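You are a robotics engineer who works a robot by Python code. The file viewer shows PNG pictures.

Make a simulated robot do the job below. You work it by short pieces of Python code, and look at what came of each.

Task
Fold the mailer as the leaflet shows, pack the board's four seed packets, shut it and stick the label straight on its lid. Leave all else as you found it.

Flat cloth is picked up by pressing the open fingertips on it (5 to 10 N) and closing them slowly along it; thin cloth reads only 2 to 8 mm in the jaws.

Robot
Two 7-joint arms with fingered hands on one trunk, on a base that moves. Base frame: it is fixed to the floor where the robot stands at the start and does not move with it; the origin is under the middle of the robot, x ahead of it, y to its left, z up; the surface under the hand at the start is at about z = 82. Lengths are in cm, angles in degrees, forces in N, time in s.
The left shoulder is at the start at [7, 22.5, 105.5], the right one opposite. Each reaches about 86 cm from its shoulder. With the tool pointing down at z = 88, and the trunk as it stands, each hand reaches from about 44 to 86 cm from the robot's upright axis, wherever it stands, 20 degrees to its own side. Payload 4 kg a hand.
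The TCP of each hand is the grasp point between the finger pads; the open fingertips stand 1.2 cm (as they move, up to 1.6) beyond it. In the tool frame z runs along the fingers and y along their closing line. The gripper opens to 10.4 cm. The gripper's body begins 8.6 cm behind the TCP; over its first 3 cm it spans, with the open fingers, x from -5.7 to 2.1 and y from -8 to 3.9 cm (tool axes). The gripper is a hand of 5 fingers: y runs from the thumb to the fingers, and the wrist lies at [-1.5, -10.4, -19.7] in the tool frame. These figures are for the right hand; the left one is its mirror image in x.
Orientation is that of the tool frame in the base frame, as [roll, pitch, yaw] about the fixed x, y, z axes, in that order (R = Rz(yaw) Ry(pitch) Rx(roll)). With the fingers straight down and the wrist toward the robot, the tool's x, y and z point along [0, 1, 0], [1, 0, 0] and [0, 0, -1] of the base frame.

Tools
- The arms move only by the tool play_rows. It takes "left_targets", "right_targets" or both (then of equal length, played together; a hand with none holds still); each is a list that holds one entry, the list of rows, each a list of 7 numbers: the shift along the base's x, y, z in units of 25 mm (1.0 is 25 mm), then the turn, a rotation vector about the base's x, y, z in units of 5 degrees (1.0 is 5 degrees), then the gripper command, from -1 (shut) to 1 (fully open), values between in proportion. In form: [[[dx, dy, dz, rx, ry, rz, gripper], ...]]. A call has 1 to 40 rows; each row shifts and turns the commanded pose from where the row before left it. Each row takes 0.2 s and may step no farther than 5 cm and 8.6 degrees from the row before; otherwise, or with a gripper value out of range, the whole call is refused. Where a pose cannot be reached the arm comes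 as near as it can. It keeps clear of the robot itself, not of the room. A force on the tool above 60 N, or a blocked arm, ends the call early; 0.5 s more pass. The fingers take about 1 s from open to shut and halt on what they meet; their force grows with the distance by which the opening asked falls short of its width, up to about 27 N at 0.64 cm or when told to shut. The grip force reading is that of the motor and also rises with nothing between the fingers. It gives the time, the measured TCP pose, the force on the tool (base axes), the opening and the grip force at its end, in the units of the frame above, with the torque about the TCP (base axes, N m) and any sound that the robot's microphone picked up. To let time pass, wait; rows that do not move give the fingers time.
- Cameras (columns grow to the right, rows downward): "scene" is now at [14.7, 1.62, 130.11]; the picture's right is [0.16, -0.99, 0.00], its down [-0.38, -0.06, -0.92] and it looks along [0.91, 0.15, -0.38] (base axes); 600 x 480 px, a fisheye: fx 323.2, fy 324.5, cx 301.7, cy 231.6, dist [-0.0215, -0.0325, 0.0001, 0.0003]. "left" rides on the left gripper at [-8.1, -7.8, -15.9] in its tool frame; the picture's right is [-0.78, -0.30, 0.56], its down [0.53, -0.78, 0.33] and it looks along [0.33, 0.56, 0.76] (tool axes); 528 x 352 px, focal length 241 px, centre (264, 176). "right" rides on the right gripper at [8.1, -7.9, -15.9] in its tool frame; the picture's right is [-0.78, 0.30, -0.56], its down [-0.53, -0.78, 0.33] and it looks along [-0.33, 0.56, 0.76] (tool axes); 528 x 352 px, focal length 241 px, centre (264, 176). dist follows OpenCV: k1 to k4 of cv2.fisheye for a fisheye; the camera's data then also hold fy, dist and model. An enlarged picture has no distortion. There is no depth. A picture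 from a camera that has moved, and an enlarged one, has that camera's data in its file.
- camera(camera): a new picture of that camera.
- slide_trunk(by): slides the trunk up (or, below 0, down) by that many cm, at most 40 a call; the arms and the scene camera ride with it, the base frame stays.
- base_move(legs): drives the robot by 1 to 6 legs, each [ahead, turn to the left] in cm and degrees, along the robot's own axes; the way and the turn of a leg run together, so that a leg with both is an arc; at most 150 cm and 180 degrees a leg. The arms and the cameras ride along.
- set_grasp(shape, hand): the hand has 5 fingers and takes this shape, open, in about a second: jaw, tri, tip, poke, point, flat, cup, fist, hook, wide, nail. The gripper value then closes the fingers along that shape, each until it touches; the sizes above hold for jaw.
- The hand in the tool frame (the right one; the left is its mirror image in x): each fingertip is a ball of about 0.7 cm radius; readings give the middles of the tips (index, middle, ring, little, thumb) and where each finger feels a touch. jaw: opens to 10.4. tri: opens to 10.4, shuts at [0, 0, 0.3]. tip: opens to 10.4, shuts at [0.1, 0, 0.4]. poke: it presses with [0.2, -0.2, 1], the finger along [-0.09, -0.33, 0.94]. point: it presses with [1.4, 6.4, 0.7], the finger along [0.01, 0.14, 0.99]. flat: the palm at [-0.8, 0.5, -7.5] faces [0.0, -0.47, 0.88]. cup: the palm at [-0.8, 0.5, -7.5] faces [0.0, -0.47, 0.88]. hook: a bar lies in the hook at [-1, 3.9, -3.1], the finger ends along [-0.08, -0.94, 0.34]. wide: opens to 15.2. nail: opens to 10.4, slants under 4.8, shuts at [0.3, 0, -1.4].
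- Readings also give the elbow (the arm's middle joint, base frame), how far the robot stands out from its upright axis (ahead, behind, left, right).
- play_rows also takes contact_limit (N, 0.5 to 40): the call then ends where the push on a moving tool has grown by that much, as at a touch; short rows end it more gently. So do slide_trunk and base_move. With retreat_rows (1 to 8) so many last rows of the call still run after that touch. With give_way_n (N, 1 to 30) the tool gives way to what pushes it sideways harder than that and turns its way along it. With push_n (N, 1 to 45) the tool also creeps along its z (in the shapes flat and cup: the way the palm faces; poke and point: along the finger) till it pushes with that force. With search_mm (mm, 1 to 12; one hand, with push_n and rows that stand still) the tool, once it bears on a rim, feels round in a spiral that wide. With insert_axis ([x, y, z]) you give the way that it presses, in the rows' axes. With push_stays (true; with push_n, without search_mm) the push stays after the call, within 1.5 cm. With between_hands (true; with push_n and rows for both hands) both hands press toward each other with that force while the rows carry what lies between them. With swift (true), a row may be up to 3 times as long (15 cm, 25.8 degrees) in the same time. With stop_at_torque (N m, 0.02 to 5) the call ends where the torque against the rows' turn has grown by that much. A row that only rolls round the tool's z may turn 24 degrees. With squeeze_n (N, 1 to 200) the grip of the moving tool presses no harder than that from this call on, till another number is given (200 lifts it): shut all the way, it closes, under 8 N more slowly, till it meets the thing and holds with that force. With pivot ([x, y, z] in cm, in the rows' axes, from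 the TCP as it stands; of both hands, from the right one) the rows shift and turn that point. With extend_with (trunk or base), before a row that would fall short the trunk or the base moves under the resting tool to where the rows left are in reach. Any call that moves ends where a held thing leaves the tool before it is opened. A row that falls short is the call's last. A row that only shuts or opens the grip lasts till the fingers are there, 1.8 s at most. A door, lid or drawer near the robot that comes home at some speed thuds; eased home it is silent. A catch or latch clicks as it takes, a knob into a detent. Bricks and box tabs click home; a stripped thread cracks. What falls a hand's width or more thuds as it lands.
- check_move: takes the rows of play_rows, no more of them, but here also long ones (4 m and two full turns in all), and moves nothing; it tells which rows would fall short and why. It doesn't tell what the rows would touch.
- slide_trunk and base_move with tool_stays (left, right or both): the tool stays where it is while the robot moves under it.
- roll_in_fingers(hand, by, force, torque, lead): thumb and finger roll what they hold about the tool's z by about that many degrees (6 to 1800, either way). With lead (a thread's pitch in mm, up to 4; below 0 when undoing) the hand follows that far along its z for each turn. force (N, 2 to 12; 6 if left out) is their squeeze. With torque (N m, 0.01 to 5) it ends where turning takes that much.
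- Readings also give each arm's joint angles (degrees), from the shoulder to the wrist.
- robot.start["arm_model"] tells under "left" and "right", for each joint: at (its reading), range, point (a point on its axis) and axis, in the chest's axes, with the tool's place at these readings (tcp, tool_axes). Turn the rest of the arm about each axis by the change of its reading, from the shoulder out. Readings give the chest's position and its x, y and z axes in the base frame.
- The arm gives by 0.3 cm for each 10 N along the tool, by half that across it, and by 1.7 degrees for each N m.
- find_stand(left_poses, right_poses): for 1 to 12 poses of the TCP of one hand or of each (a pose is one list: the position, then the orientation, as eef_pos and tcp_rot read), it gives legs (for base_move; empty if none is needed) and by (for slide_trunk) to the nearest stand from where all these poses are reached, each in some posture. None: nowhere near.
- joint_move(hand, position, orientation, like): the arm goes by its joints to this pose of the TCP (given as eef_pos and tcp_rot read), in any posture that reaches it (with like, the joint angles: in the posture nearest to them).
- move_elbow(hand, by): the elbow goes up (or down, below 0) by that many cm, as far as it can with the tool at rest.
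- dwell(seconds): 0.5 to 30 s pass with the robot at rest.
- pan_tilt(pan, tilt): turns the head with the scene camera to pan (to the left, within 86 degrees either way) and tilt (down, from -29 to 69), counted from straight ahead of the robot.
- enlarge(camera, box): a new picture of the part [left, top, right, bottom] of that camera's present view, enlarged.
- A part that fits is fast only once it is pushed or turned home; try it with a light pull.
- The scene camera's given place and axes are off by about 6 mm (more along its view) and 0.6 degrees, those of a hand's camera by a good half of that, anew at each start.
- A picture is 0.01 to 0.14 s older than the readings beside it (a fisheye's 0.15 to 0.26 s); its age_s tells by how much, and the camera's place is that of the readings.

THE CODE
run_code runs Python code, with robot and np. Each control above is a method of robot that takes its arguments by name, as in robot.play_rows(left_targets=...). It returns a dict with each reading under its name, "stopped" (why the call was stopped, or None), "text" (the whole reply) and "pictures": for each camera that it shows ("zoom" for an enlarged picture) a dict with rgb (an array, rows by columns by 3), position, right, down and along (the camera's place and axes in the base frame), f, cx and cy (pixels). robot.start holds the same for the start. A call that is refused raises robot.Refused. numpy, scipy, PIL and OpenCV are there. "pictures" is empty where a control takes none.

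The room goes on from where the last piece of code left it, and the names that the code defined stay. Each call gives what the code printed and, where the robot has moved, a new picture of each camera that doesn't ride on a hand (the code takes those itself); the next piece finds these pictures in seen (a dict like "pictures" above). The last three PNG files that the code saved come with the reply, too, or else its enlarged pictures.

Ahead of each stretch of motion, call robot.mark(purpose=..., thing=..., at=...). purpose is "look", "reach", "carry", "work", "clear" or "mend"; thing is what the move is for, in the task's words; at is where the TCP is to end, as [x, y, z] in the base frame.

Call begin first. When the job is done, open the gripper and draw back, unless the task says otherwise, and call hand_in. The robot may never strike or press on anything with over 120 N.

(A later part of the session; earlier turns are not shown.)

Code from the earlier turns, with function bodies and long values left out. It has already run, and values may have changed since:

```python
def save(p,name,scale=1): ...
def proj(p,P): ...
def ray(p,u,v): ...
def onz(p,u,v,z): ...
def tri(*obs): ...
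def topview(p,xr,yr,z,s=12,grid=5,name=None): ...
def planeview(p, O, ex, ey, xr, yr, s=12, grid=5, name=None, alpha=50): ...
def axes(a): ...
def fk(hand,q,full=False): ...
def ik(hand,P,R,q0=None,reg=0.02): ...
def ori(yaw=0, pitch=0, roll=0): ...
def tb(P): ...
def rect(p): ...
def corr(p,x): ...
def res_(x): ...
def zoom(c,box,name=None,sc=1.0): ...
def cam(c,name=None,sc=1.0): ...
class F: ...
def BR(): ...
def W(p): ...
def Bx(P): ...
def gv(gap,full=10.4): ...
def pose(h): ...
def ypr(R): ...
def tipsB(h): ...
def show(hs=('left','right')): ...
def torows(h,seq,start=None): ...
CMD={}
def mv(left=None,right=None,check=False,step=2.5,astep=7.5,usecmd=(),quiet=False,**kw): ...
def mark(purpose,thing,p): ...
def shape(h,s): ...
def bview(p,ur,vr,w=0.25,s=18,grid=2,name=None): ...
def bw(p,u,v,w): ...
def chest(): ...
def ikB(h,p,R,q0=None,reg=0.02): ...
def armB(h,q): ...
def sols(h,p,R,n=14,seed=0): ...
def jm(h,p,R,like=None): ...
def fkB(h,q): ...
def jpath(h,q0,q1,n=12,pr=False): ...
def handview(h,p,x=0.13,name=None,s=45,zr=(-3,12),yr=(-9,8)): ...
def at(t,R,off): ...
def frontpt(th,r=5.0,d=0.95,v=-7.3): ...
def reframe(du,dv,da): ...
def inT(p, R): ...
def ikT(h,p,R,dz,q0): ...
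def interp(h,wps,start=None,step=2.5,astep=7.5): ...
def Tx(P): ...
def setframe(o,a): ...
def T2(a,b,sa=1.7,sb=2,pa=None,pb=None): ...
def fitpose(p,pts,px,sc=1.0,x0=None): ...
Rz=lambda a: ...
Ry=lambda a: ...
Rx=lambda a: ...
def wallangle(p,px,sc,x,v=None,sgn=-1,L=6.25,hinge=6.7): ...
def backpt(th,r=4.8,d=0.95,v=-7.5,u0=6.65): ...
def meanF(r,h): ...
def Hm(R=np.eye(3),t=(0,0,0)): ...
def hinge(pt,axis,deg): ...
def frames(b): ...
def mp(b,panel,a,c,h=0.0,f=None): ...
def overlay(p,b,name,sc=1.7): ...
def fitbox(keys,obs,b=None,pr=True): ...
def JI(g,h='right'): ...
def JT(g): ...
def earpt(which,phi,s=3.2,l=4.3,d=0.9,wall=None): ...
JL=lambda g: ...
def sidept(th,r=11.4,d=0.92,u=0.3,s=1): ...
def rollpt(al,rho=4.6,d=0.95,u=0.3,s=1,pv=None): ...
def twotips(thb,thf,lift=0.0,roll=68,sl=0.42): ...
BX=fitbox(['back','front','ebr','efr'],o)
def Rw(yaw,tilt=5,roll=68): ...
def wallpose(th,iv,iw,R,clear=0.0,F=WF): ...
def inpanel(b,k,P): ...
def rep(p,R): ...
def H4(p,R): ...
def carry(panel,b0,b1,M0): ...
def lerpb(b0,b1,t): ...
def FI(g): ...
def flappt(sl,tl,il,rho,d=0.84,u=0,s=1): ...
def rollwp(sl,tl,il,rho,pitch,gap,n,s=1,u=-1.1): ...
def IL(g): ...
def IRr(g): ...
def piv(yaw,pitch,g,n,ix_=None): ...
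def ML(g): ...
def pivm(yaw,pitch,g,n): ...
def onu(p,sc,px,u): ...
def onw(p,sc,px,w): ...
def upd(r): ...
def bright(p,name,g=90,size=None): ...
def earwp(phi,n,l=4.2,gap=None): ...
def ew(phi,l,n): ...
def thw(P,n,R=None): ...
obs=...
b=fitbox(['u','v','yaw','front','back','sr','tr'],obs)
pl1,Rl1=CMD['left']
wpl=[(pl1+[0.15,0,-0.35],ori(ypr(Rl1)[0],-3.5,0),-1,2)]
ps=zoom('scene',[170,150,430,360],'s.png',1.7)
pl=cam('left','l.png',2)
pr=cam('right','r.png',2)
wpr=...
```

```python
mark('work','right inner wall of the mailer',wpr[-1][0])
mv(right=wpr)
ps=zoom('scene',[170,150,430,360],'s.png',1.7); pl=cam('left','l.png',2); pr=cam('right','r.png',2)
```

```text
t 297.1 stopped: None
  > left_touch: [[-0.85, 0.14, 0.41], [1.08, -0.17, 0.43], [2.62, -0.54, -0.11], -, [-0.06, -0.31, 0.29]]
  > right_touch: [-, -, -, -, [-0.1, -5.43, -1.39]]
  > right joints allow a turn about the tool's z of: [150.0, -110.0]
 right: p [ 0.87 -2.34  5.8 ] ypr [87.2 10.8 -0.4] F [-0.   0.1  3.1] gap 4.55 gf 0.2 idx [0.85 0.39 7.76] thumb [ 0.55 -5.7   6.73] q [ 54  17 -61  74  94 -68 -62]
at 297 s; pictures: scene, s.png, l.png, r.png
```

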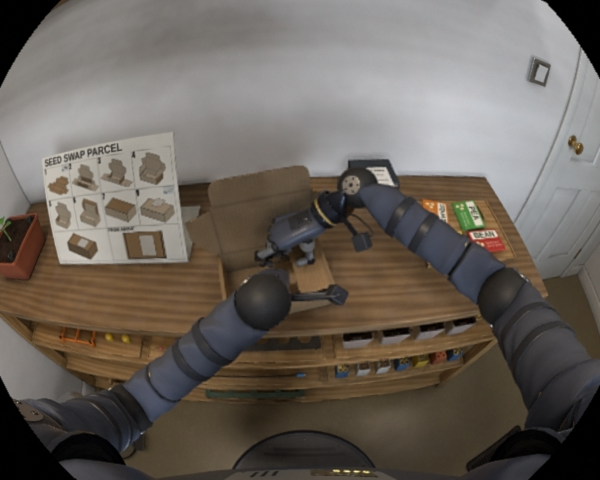

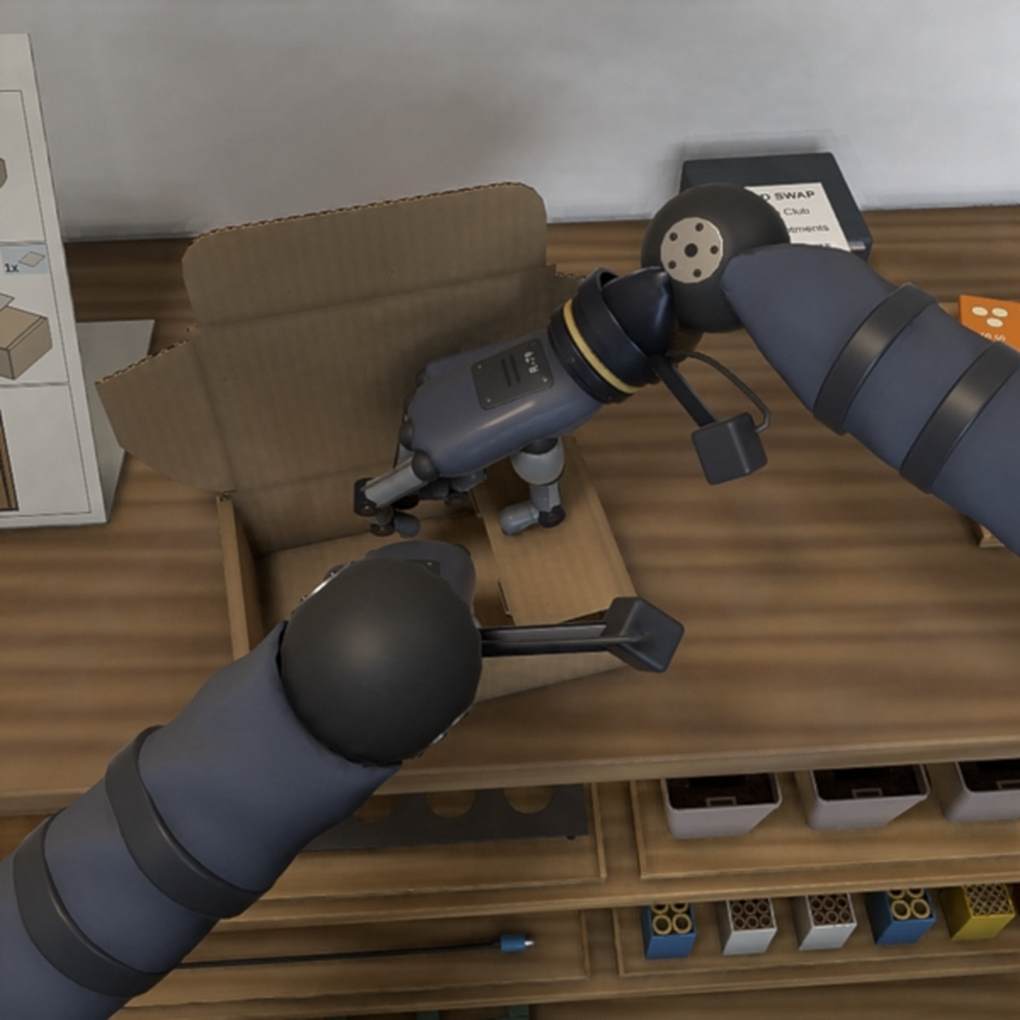

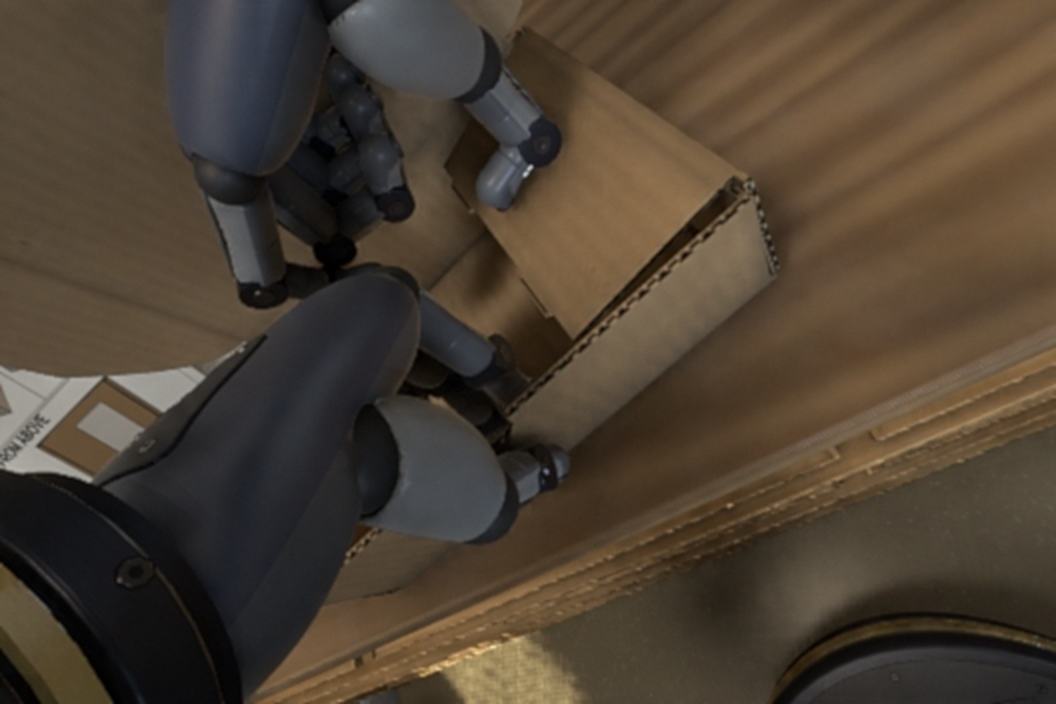

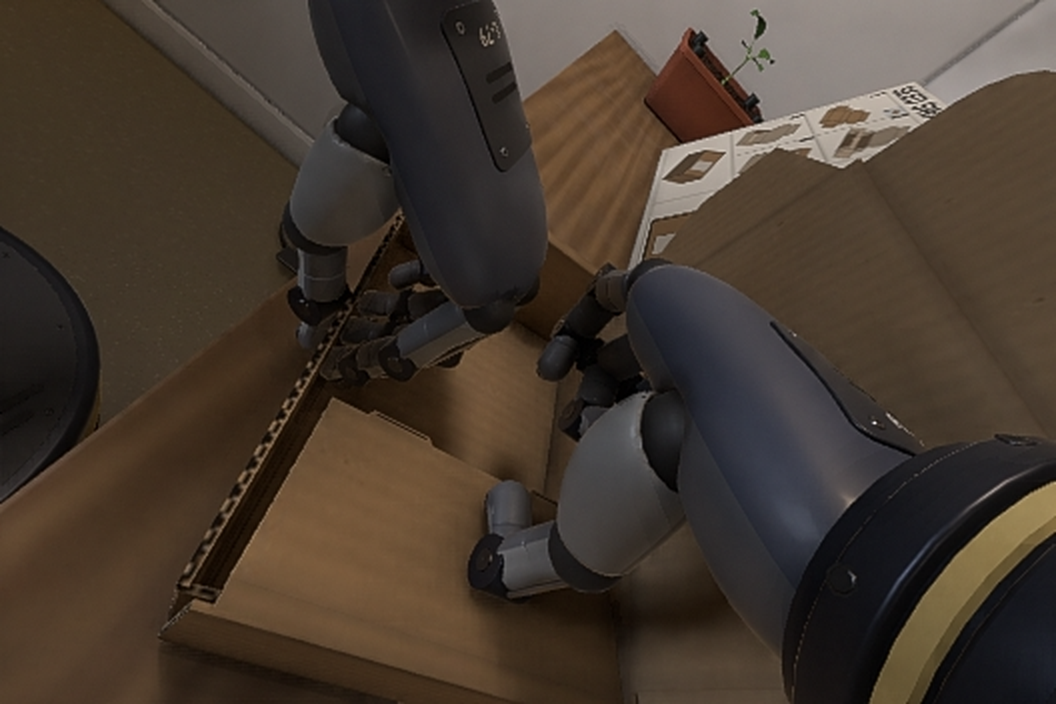

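```python
BX.update(front=86.5)
pS=np.array([-1.0,-22.0,9.0]); RS=ori(89,24,0)
wpr=[thw(flappt(a,t,i,4.7,1.0,u,-1),1,ori(87,pt,0)) for a,t,i,u,pt in [(90,50,42,0.4,13),(89,42,34,0.3,16),(82,37,30,0.1,19),(70,35,28,-0.1,21),(57,34,27,-0.3,22),(44,32,25,-0.5,22)]]+[(pS,RS,gv(4.5),3)]
for w in wpr: print(np.round(w[0],2))
mark('reach','right double wall of the mailer',pS)
mv(right=wpr)
shape('right','jaw'); show()
ps=zoom('scene',[170,150,430,360],'s.png',1.7); pl=cam('left','l.png',2); pr=cam('right','r.png',2)
```

```text
[ 0.67 -2.34  6.95]
[ 0.57 -2.94  8.54]
[ 0.37 -4.56  9.83]
[ 0.17 -7.   10.53]
[-0.03 -9.57 10.48]
[ -0.23 -12.24   9.74]
[ -1. -22.   9.]
t 299.6 stopped: None
  > left_touch: [[-0.77, 0.07, 0.41], [1.09, -0.2, 0.33], [2.67, -0.58, -0.05], -, [-0.09, -0.26, 0.11]]
  > right joints allow a turn about the tool's z of: [240.0, -90.0]
 right: p [ -1.1  -21.9    8.83] ypr [88.8 24.3  0.4] F [ 0.2 -0.5  0.3] gap 4.56 gf 0.1 idx [ -1.18 -19.69  11.37] thumb [ -1.32 -25.38   8.96] q [ 52  33 -47  62 115 -88 -88]
t 300.5 stopped: None
  > left_touch: [[-0.83, 0.08, 0.41], [1.07, -0.14, 0.29], [2.58, -0.6, 0.07], -, [-0.15, -0.32, 0.18]]
 left: p [-6.73  0.02  2.41] ypr [-10.1  -3.1  -0.4] F [-0.7  2.7 17.9] gap 0.0 gf 26.9 idx [-6.41 -0.76  1.99] thumb [-7.55 -0.1   2.25] q [  19   14  -48  118   -3 -100   53]
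 right: p [ -1.09 -21.86   8.83] ypr [88.8 24.2  0.4] F [-0.9  0.4 -0.7] gap 10.13 gf 0.1 idx [ -1.56 -16.39  10.95] thumb [ -1.33 -27.13   6.22] q [ 52  33 -47  62 114 -88 -87]
at 300 s; pictures: scene, s.png, l.png, r.png
```

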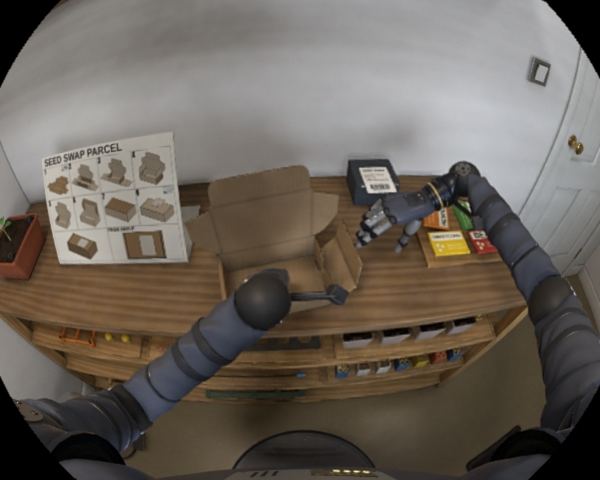

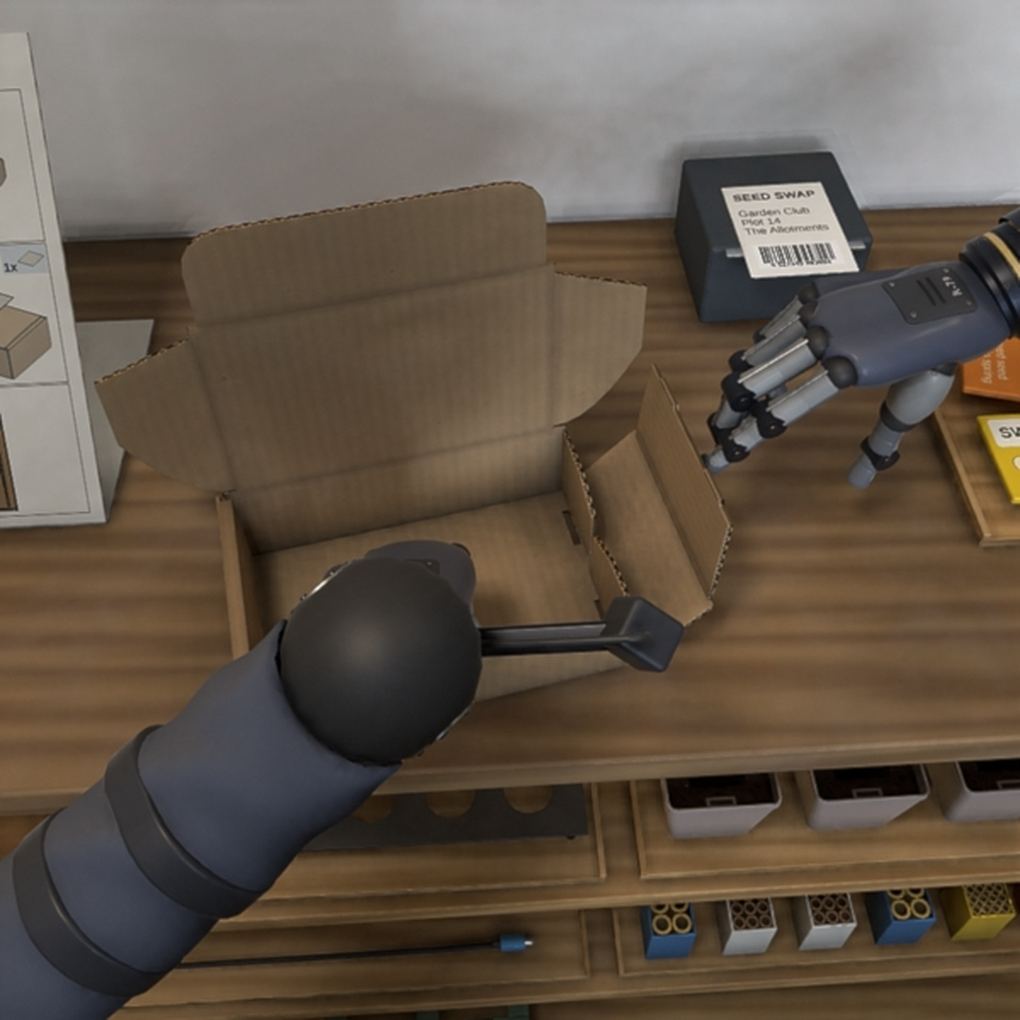

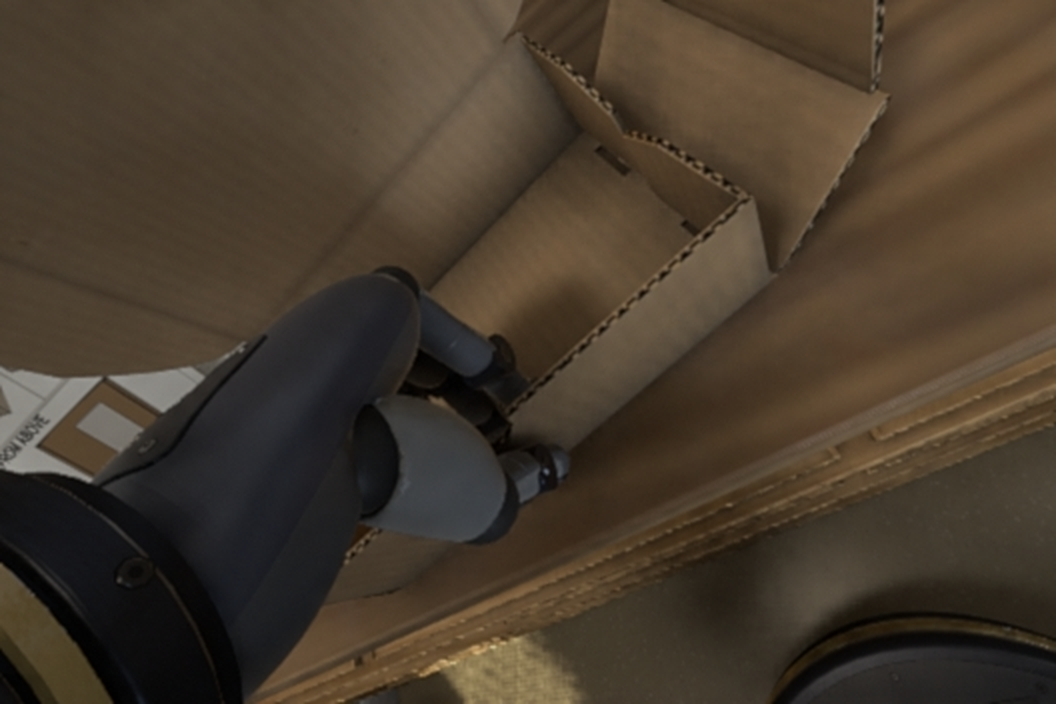

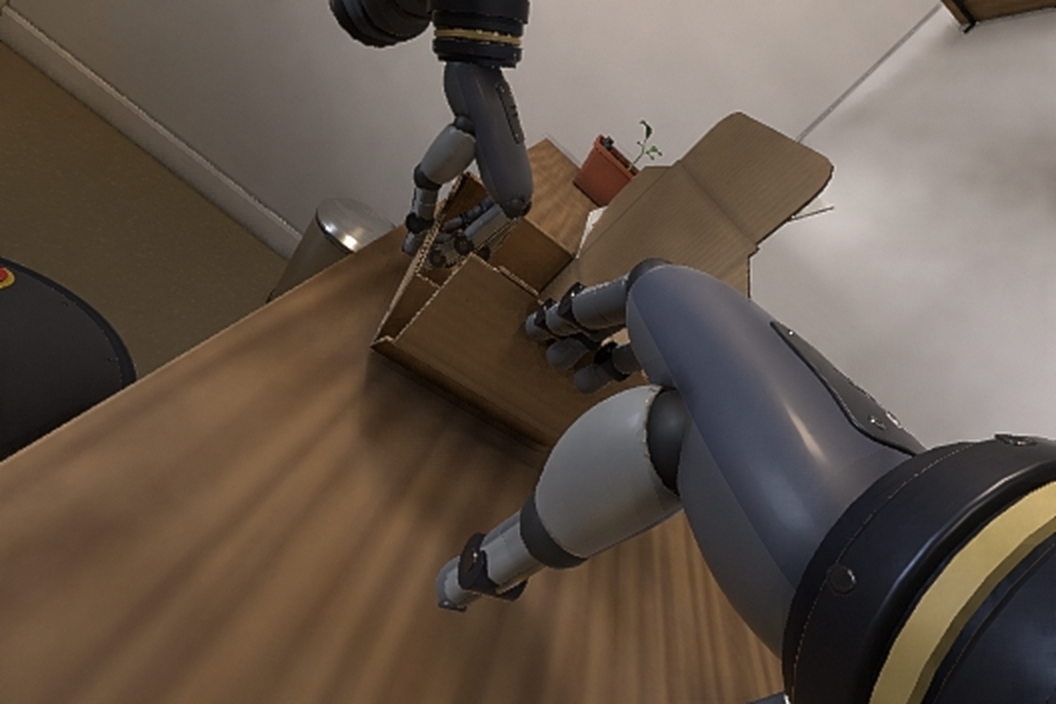

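```python
obs=[(ps,1.7,'sr',(-6.8,-17.05),(712,607)),(ps,1.7,'ir',(6.05,-23.85),(654,366)),(ps,1.7,'ir',(-6.05,-23.85),(731,527)),(ps,1.7,'sr',(6.8,-17.05),(637,432)),(ps,1.7,'back',(13,-10.45),(565,427)),(ps,1.7,'back',(13,10.45),(226,493)),
(ps,1.7,'dr',(23.35,-15),(647,287)),(ps,1.7,'dl',(23.35,15),(95,382)),(ps,1.7,'floor',(6.56,10.0,0.14),(256,554)),(ps,1.7,'floor',(3.5,-10.2,0.14),(571,527)),
(pl,2,'front',(-13,-10.45),(752,197)),(pl,2,'sr',(-6.8,-10.8),(779,269)),(pl,2,'sr',(-6.8,-17.05),(888,96)),(pl,2,'floor',(3.5,-10.2,0.14),(613,160)),(pl,2,'efr',(-11.3,-16.6),(625,135)),(pr,2,'sr',(-6.8,-17.05),(372,346)),(pr,2,'ir',(-6.05,-23.85),(471,253))]
b=fitbox(['u','v','yaw','front','back','sr','tr','ir','efr'],obs,dict(BX,sr=40,tr=30,ir=25)); BX.update(b)
overlay(pl,BX,'l.png',2)
yb=BX['yaw']
seq=[(BX['sr']+3,BX['tr'],BX['ir'],4.9,25,5,3),(60,33,30,4.9,24,5,1),(75,36,34,4.7,22,5.15,1),(89,41,40,4.55,20,5.3,2),(91,50,55,4.55,15,5,2),(91,58,62,4.4,11,4.5,2),(91,65,70,4.25,7,3.7,2),(90.5,73,77,4.1,4,2.8,2)]
wpr=[rollwp(*q,s=-1) for q in seq]
for w,q in zip(wpr,seq): print(q[:3],np.round(w[0],2),'idx',np.round(w[0]+w[1]@FI(q[5]),2),'thumb',np.round(w[0]+w[1]@[0,-q[5]/2-0.7,0.25],2))
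mv(right=wpr,check=True)
```

```text
{'u': 0.01, 'v': 0.01, 'yaw': 0.05, 'front': 85.19, 'back': 88.83, 'sr': 43.34, 'tr': 19.64, 'ir': 27.82, 'efr': 93.46} res cm [0.21 0.01 0.03 0.07 0.13 0.07 0.11 0.13 0.27 0.14 0.01 0.34 0.34 0.12
 0.07 0.89 0.15]
(np.float64(46.340032408230805), np.float64(19.638444160635782), np.float64(27.82058606244726)) [ -1.08 -18.93   9.16] idx [ -1.08 -15.88  10.2 ] thumb [ -1.07 -21.73   7.59]
(60, 33, 30) [ -1.08 -14.98   9.79] idx [ -1.08 -11.92  10.77] thumb [ -1.08 -17.8    8.26]
(75, 36, 34) [ -1.08 -11.97   9.27] idx [-1.09 -8.81 10.17] thumb [ -1.08 -14.92   7.81]
(89, 41, 40) [-1.09 -9.41  7.69] idx [-1.09 -6.15  8.5 ] thumb [ -1.08 -12.48   6.31]
(91, 50, 55) [-1.09 -8.75  5.86] idx [-1.09 -5.57  6.35] thumb [ -1.08 -11.78   4.79]
(91, 58, 62) [-1.09 -8.88  4.96] idx [-1.09 -5.92  5.18] thumb [ -1.08 -11.73   4.15]
(91, 65, 70) [-1.09 -9.1   4.22] idx [-1.09 -6.53  4.18] thumb [ -1.08 -11.61   3.66]
(90.5, 73, 77) [-1.09 -9.48  3.62] idx [-1.09 -7.36  3.42] thumb [ -1.08 -11.56   3.23]
15 rows: every row is in reach
right fingertips at the last pose, as now bent (base frame): [[55.9, 24.7, 85.8], [57.6, 24.3, 85.7], [59.1, 23.9, 86.0], [60.7, 23.0, 87.5], [55.0, 13.0, 85.1]]
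at 300 s; pictures: scene, l.png
```

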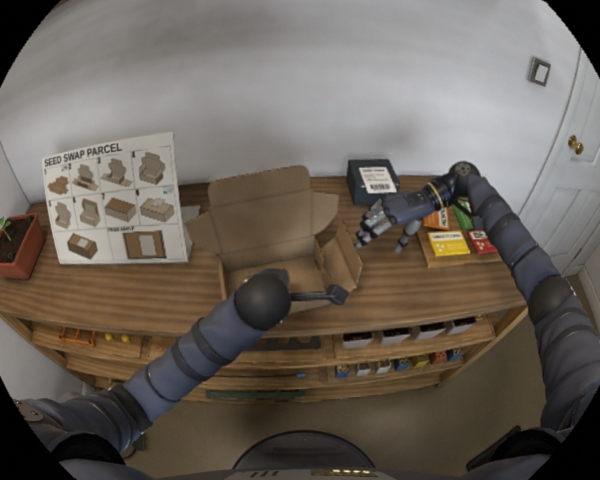

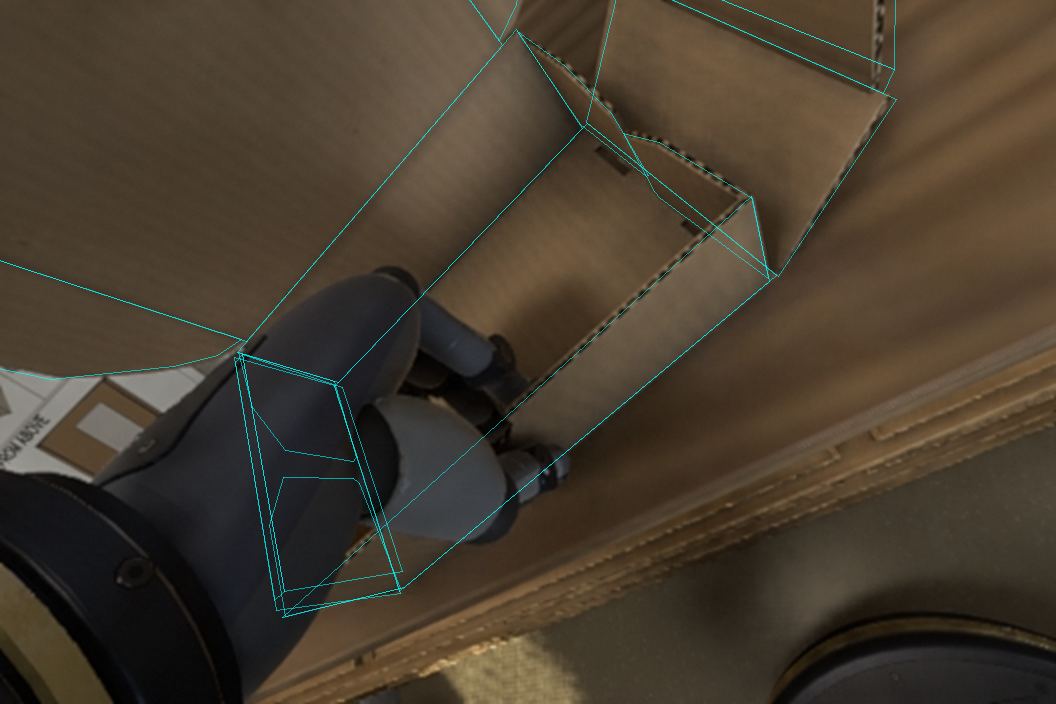

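```python
mark('work','right double wall of the mailer',wpr[-1][0])
mv(right=wpr)
ps=zoom('scene',[170,150,430,360],'s.png',1.7); pl=cam('left','l.png',2); pr=cam('right','r.png',2)
```

```text
t 304.0 stopped: None
  > left_touch: [[-0.78, 0.15, 0.43], [1.1, -0.22, 0.38], [2.55, -0.51, -0.01], -, [-0.12, -0.31, 0.19]]
  > right_touch: [[0.63, 1.5, 0.56], [-1.03, 1.54, 0.59], [-2.71, 1.45, 0.37], -, [-0.01, -1.27, 0.25]]
  > right joints allow a turn about the tool's z of: [150.0, -120.0]
 right: p [-0.87 -9.84  3.87] ypr [89.8  4.  -0.3] F [-0.5 -4.7  5.2] gap 3.2 gf 13.4 idx [-1.44 -7.87  3.68] thumb [ -0.89 -11.66   3.66] q [ 55  24 -62  76  93 -73 -66]
at 305 s; pictures: scene, s.png, l.png, r.png
```

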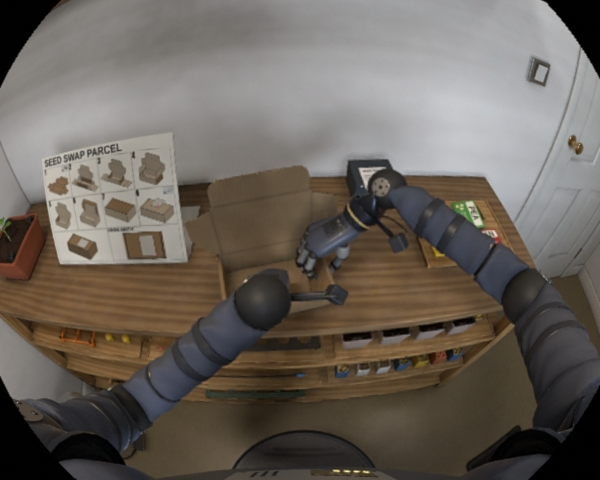

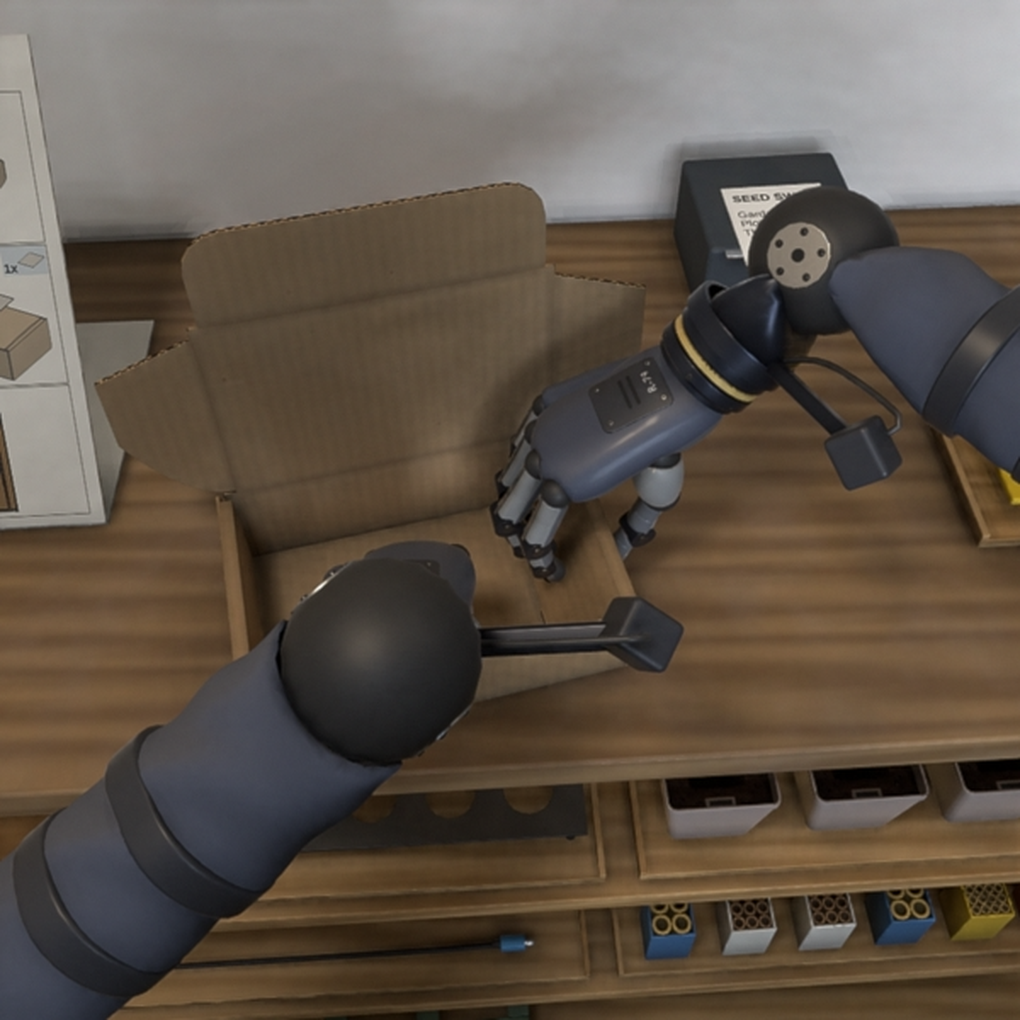

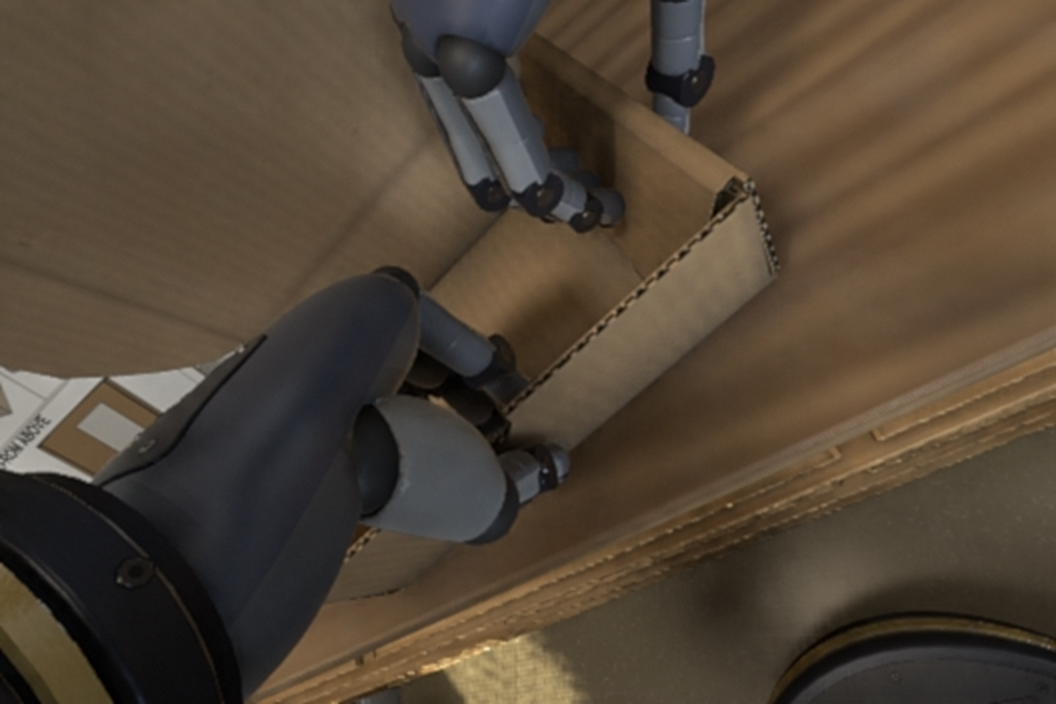

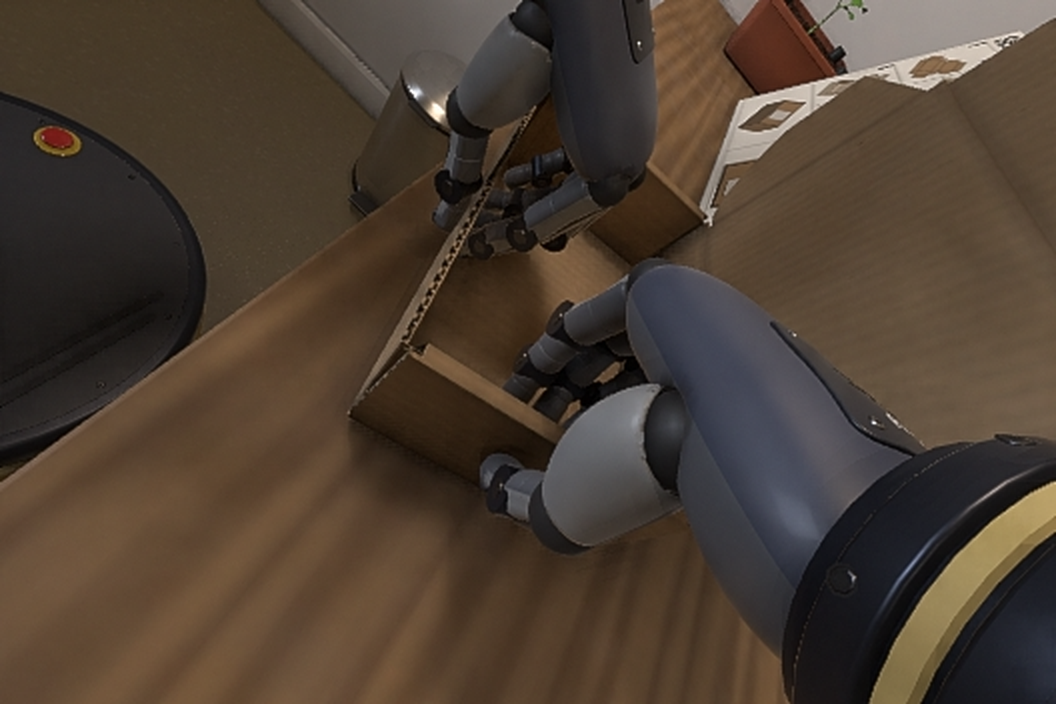

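```python
wpr=[((-1.0,-10.05,3.35),ori(90.5,1,0),gv(1.6),2),((-1.0,-10.45,3.05),ori(91,-3,0),-1,2),((-1.0,-10.45,2.9),ori(91,-6,0),-1,2),((-1.0,-10.45,2.3),ori(91,-12,0),-1,2)]
mv(right=wpr,usecmd=('right',),check=True)
mark('work','right double wall of the mailer',wpr[-1][0])
mv(right=wpr,usecmd=('right',))
ps=zoom('scene',[170,150,430,360],'s.png',1.7); pl=cam('left','l.png',2); pr=cam('right','r.png',2)
```

```text
8 rows: every row is in reach
right fingertips at the last pose, as now bent (base frame): [[55.3, 19.5, 83.7], [57.0, 19.4, 83.7], [58.6, 19.2, 83.9], [60.3, 19.5, 85.1], [55.6, 16.3, 84.6]]
t 306.5 stopped: None
  > left_touch: [[-0.86, 0.14, 0.35], [1.05, -0.13, 0.35], [2.73, -0.49, -0.03], -, [-0.08, -0.31, 0.16]]
  > right_touch: [[0.85, 1.36, 0.8], [-0.87, 1.25, 0.94], [-2.66, 0.89, 0.25], -, [0.09, -1.11, 0.19]]
  > right joints allow a turn about the tool's z of: [110.0, -120.0]
 right: p [ -0.83 -10.07   3.73] ypr [ 91.4 -10.5  -0.7] F [-2.6  3.6 25.6] gap 1.98 gf 27.2 idx [-1.49 -8.82  3.3 ] thumb [ -0.92 -11.69   3.86] q [ 60  21 -69  78  83 -77 -57]
at 307 s; pictures: scene, s.png, l.png, r.png
```

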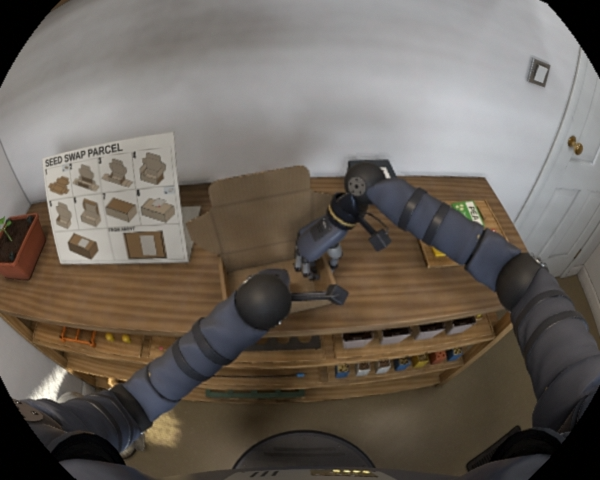

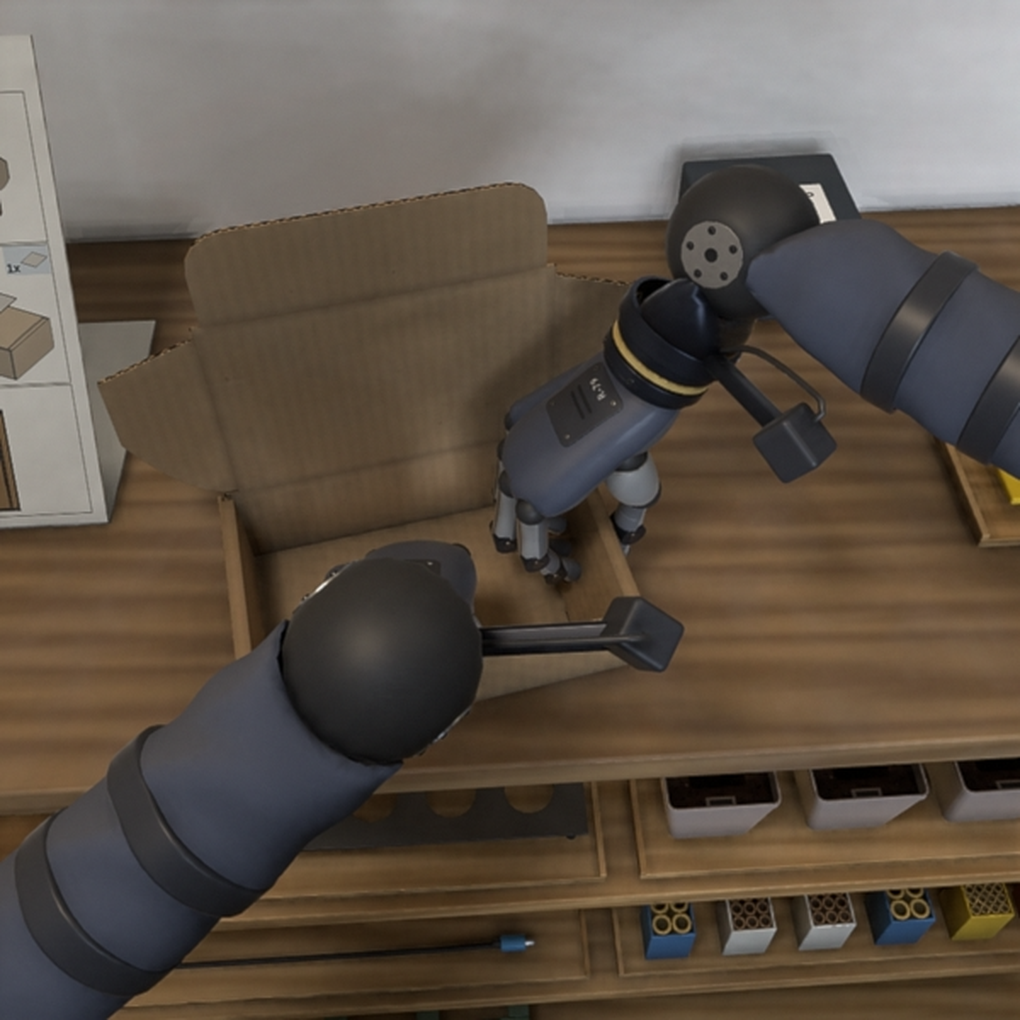

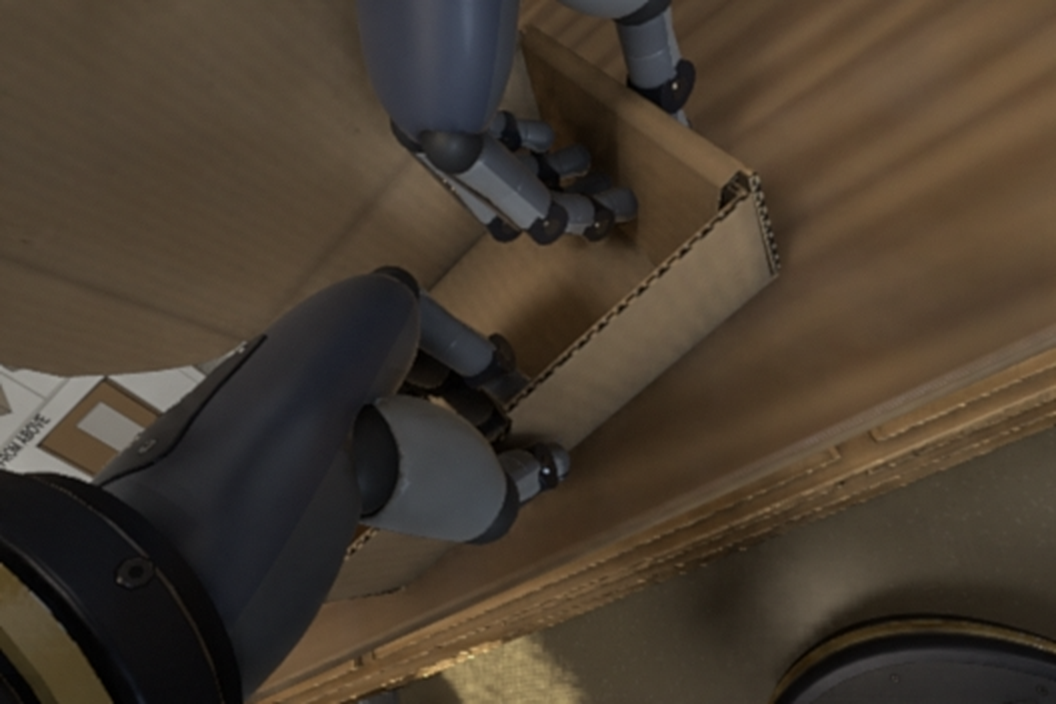

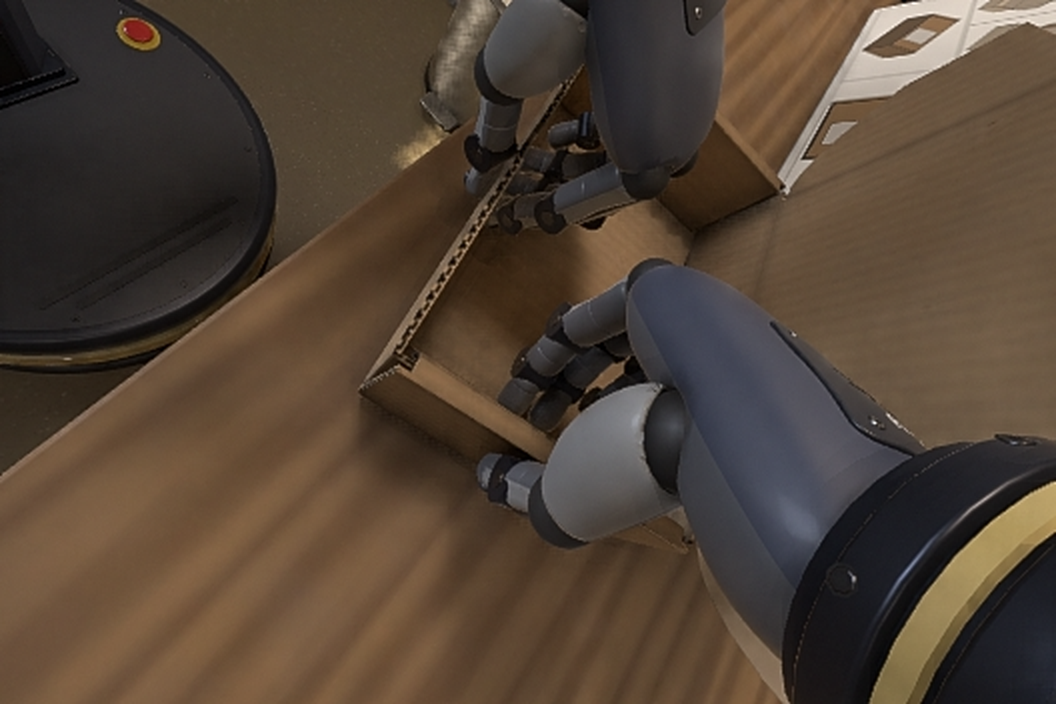

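```python
mark('work','right double wall of the mailer',(-1.0,-10.45,3.9))
mv(right=[((-1.0,-10.45,3.9),ori(91,-12,0),-1,3),(None,None,-1,1)],usecmd=('right',))
ps=zoom('scene',[170,150,430,360],'s.png',1.7); pl=zoom('left',[240,0,420,160],'l.png',1.5); pr=zoom('right',[160,140,320,260],'r.png',1.5)
```

```text
t 307.6 stopped: None
  > left_touch: [[-0.82, 0.13, 0.39], [1.06, -0.16, 0.33], [2.73, -0.52, 0.01], -, [-0.09, -0.22, 0.21]]
  > right_touch: [[0.85, 1.33, 0.67], [-0.89, 1.42, 1.02], [-2.77, 0.87, 0.23], -, [0.06, -1.07, 0.07]]
  > right joints allow a turn about the tool's z of: [110.0, -120.0]
 right: p [ -1.06 -10.35   3.92] ypr [ 91.2 -11.   -0.2] F [ 0.3  3.7 -0.3] gap 1.89 gf 26.8 idx [-1.63 -8.96  3.43] thumb [ -1.11 -11.87   4.05] q [ 60  22 -69  79  82 -78 -56]
at 308 s; pictures: scene, s.png, l.png, r.png
```

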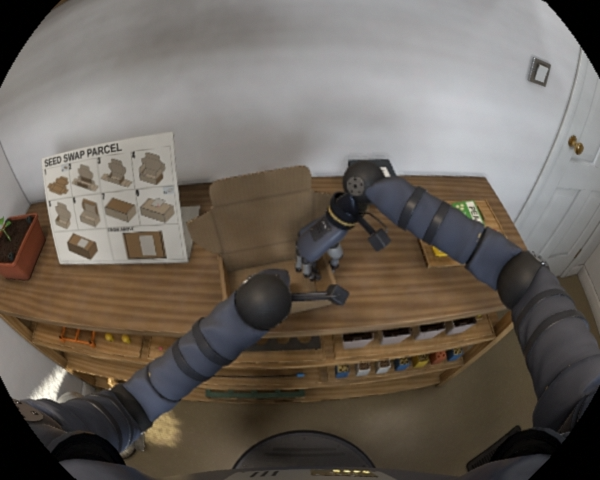

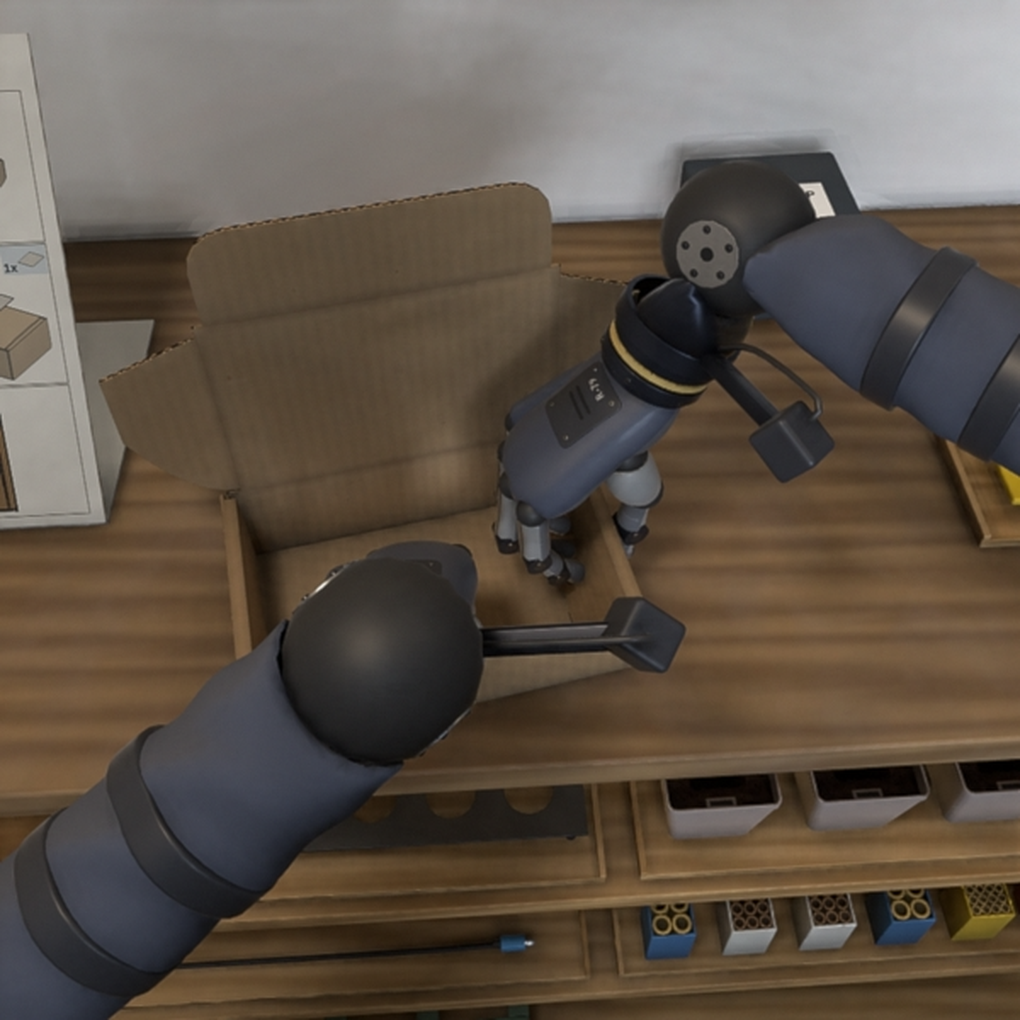

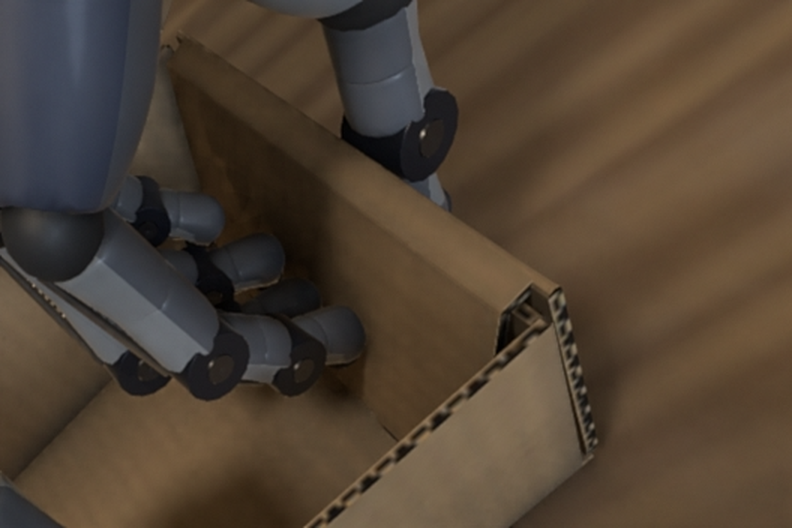

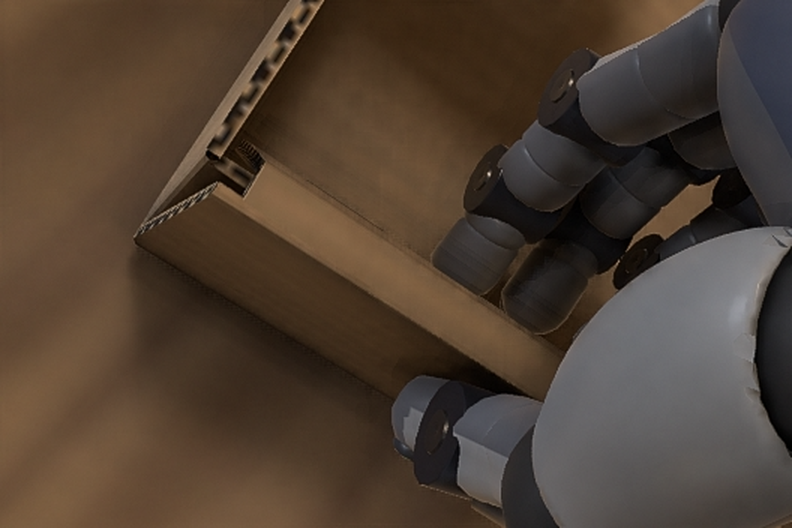

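```python
mv(right=[((-1.0,-10.55,4.05),ori(91,4,0),-1,4),(None,None,-1,1)],usecmd=('right',))
ps=zoom('scene',[170,150,430,360],'s.png',1.7); pl=zoom('left',[240,0,420,160],'l.png',1.5); pr=zoom('right',[160,140,320,260],'r.png',1.5)
```

```text
t 308.9 stopped: None
  > left_touch: [[-0.76, 0.0, 0.46], [1.06, -0.23, 0.33], [2.62, -0.62, 0.0], -, [-0.16, -0.32, 0.1]]
  > right_touch: [[0.56, 0.63, 0.23], [-1.14, 0.62, 0.18], [-2.68, 0.6, -0.09], -, [0.07, -0.31, 0.09]]
  > right joints allow a turn about the tool's z of: [150.0, -110.0]
 right: p [ -1.13 -10.9    3.88] ypr [90.9  3.9  0. ] F [-0.8 -2.1 -0.6] gap 1.47 gf 26.8 idx [-1.75 -9.83  3.72] thumb [ -1.24 -11.66   3.81] q [ 54  25 -61  76  94 -75 -68]
at 309 s; pictures: scene, s.png, l.png, r.png
```

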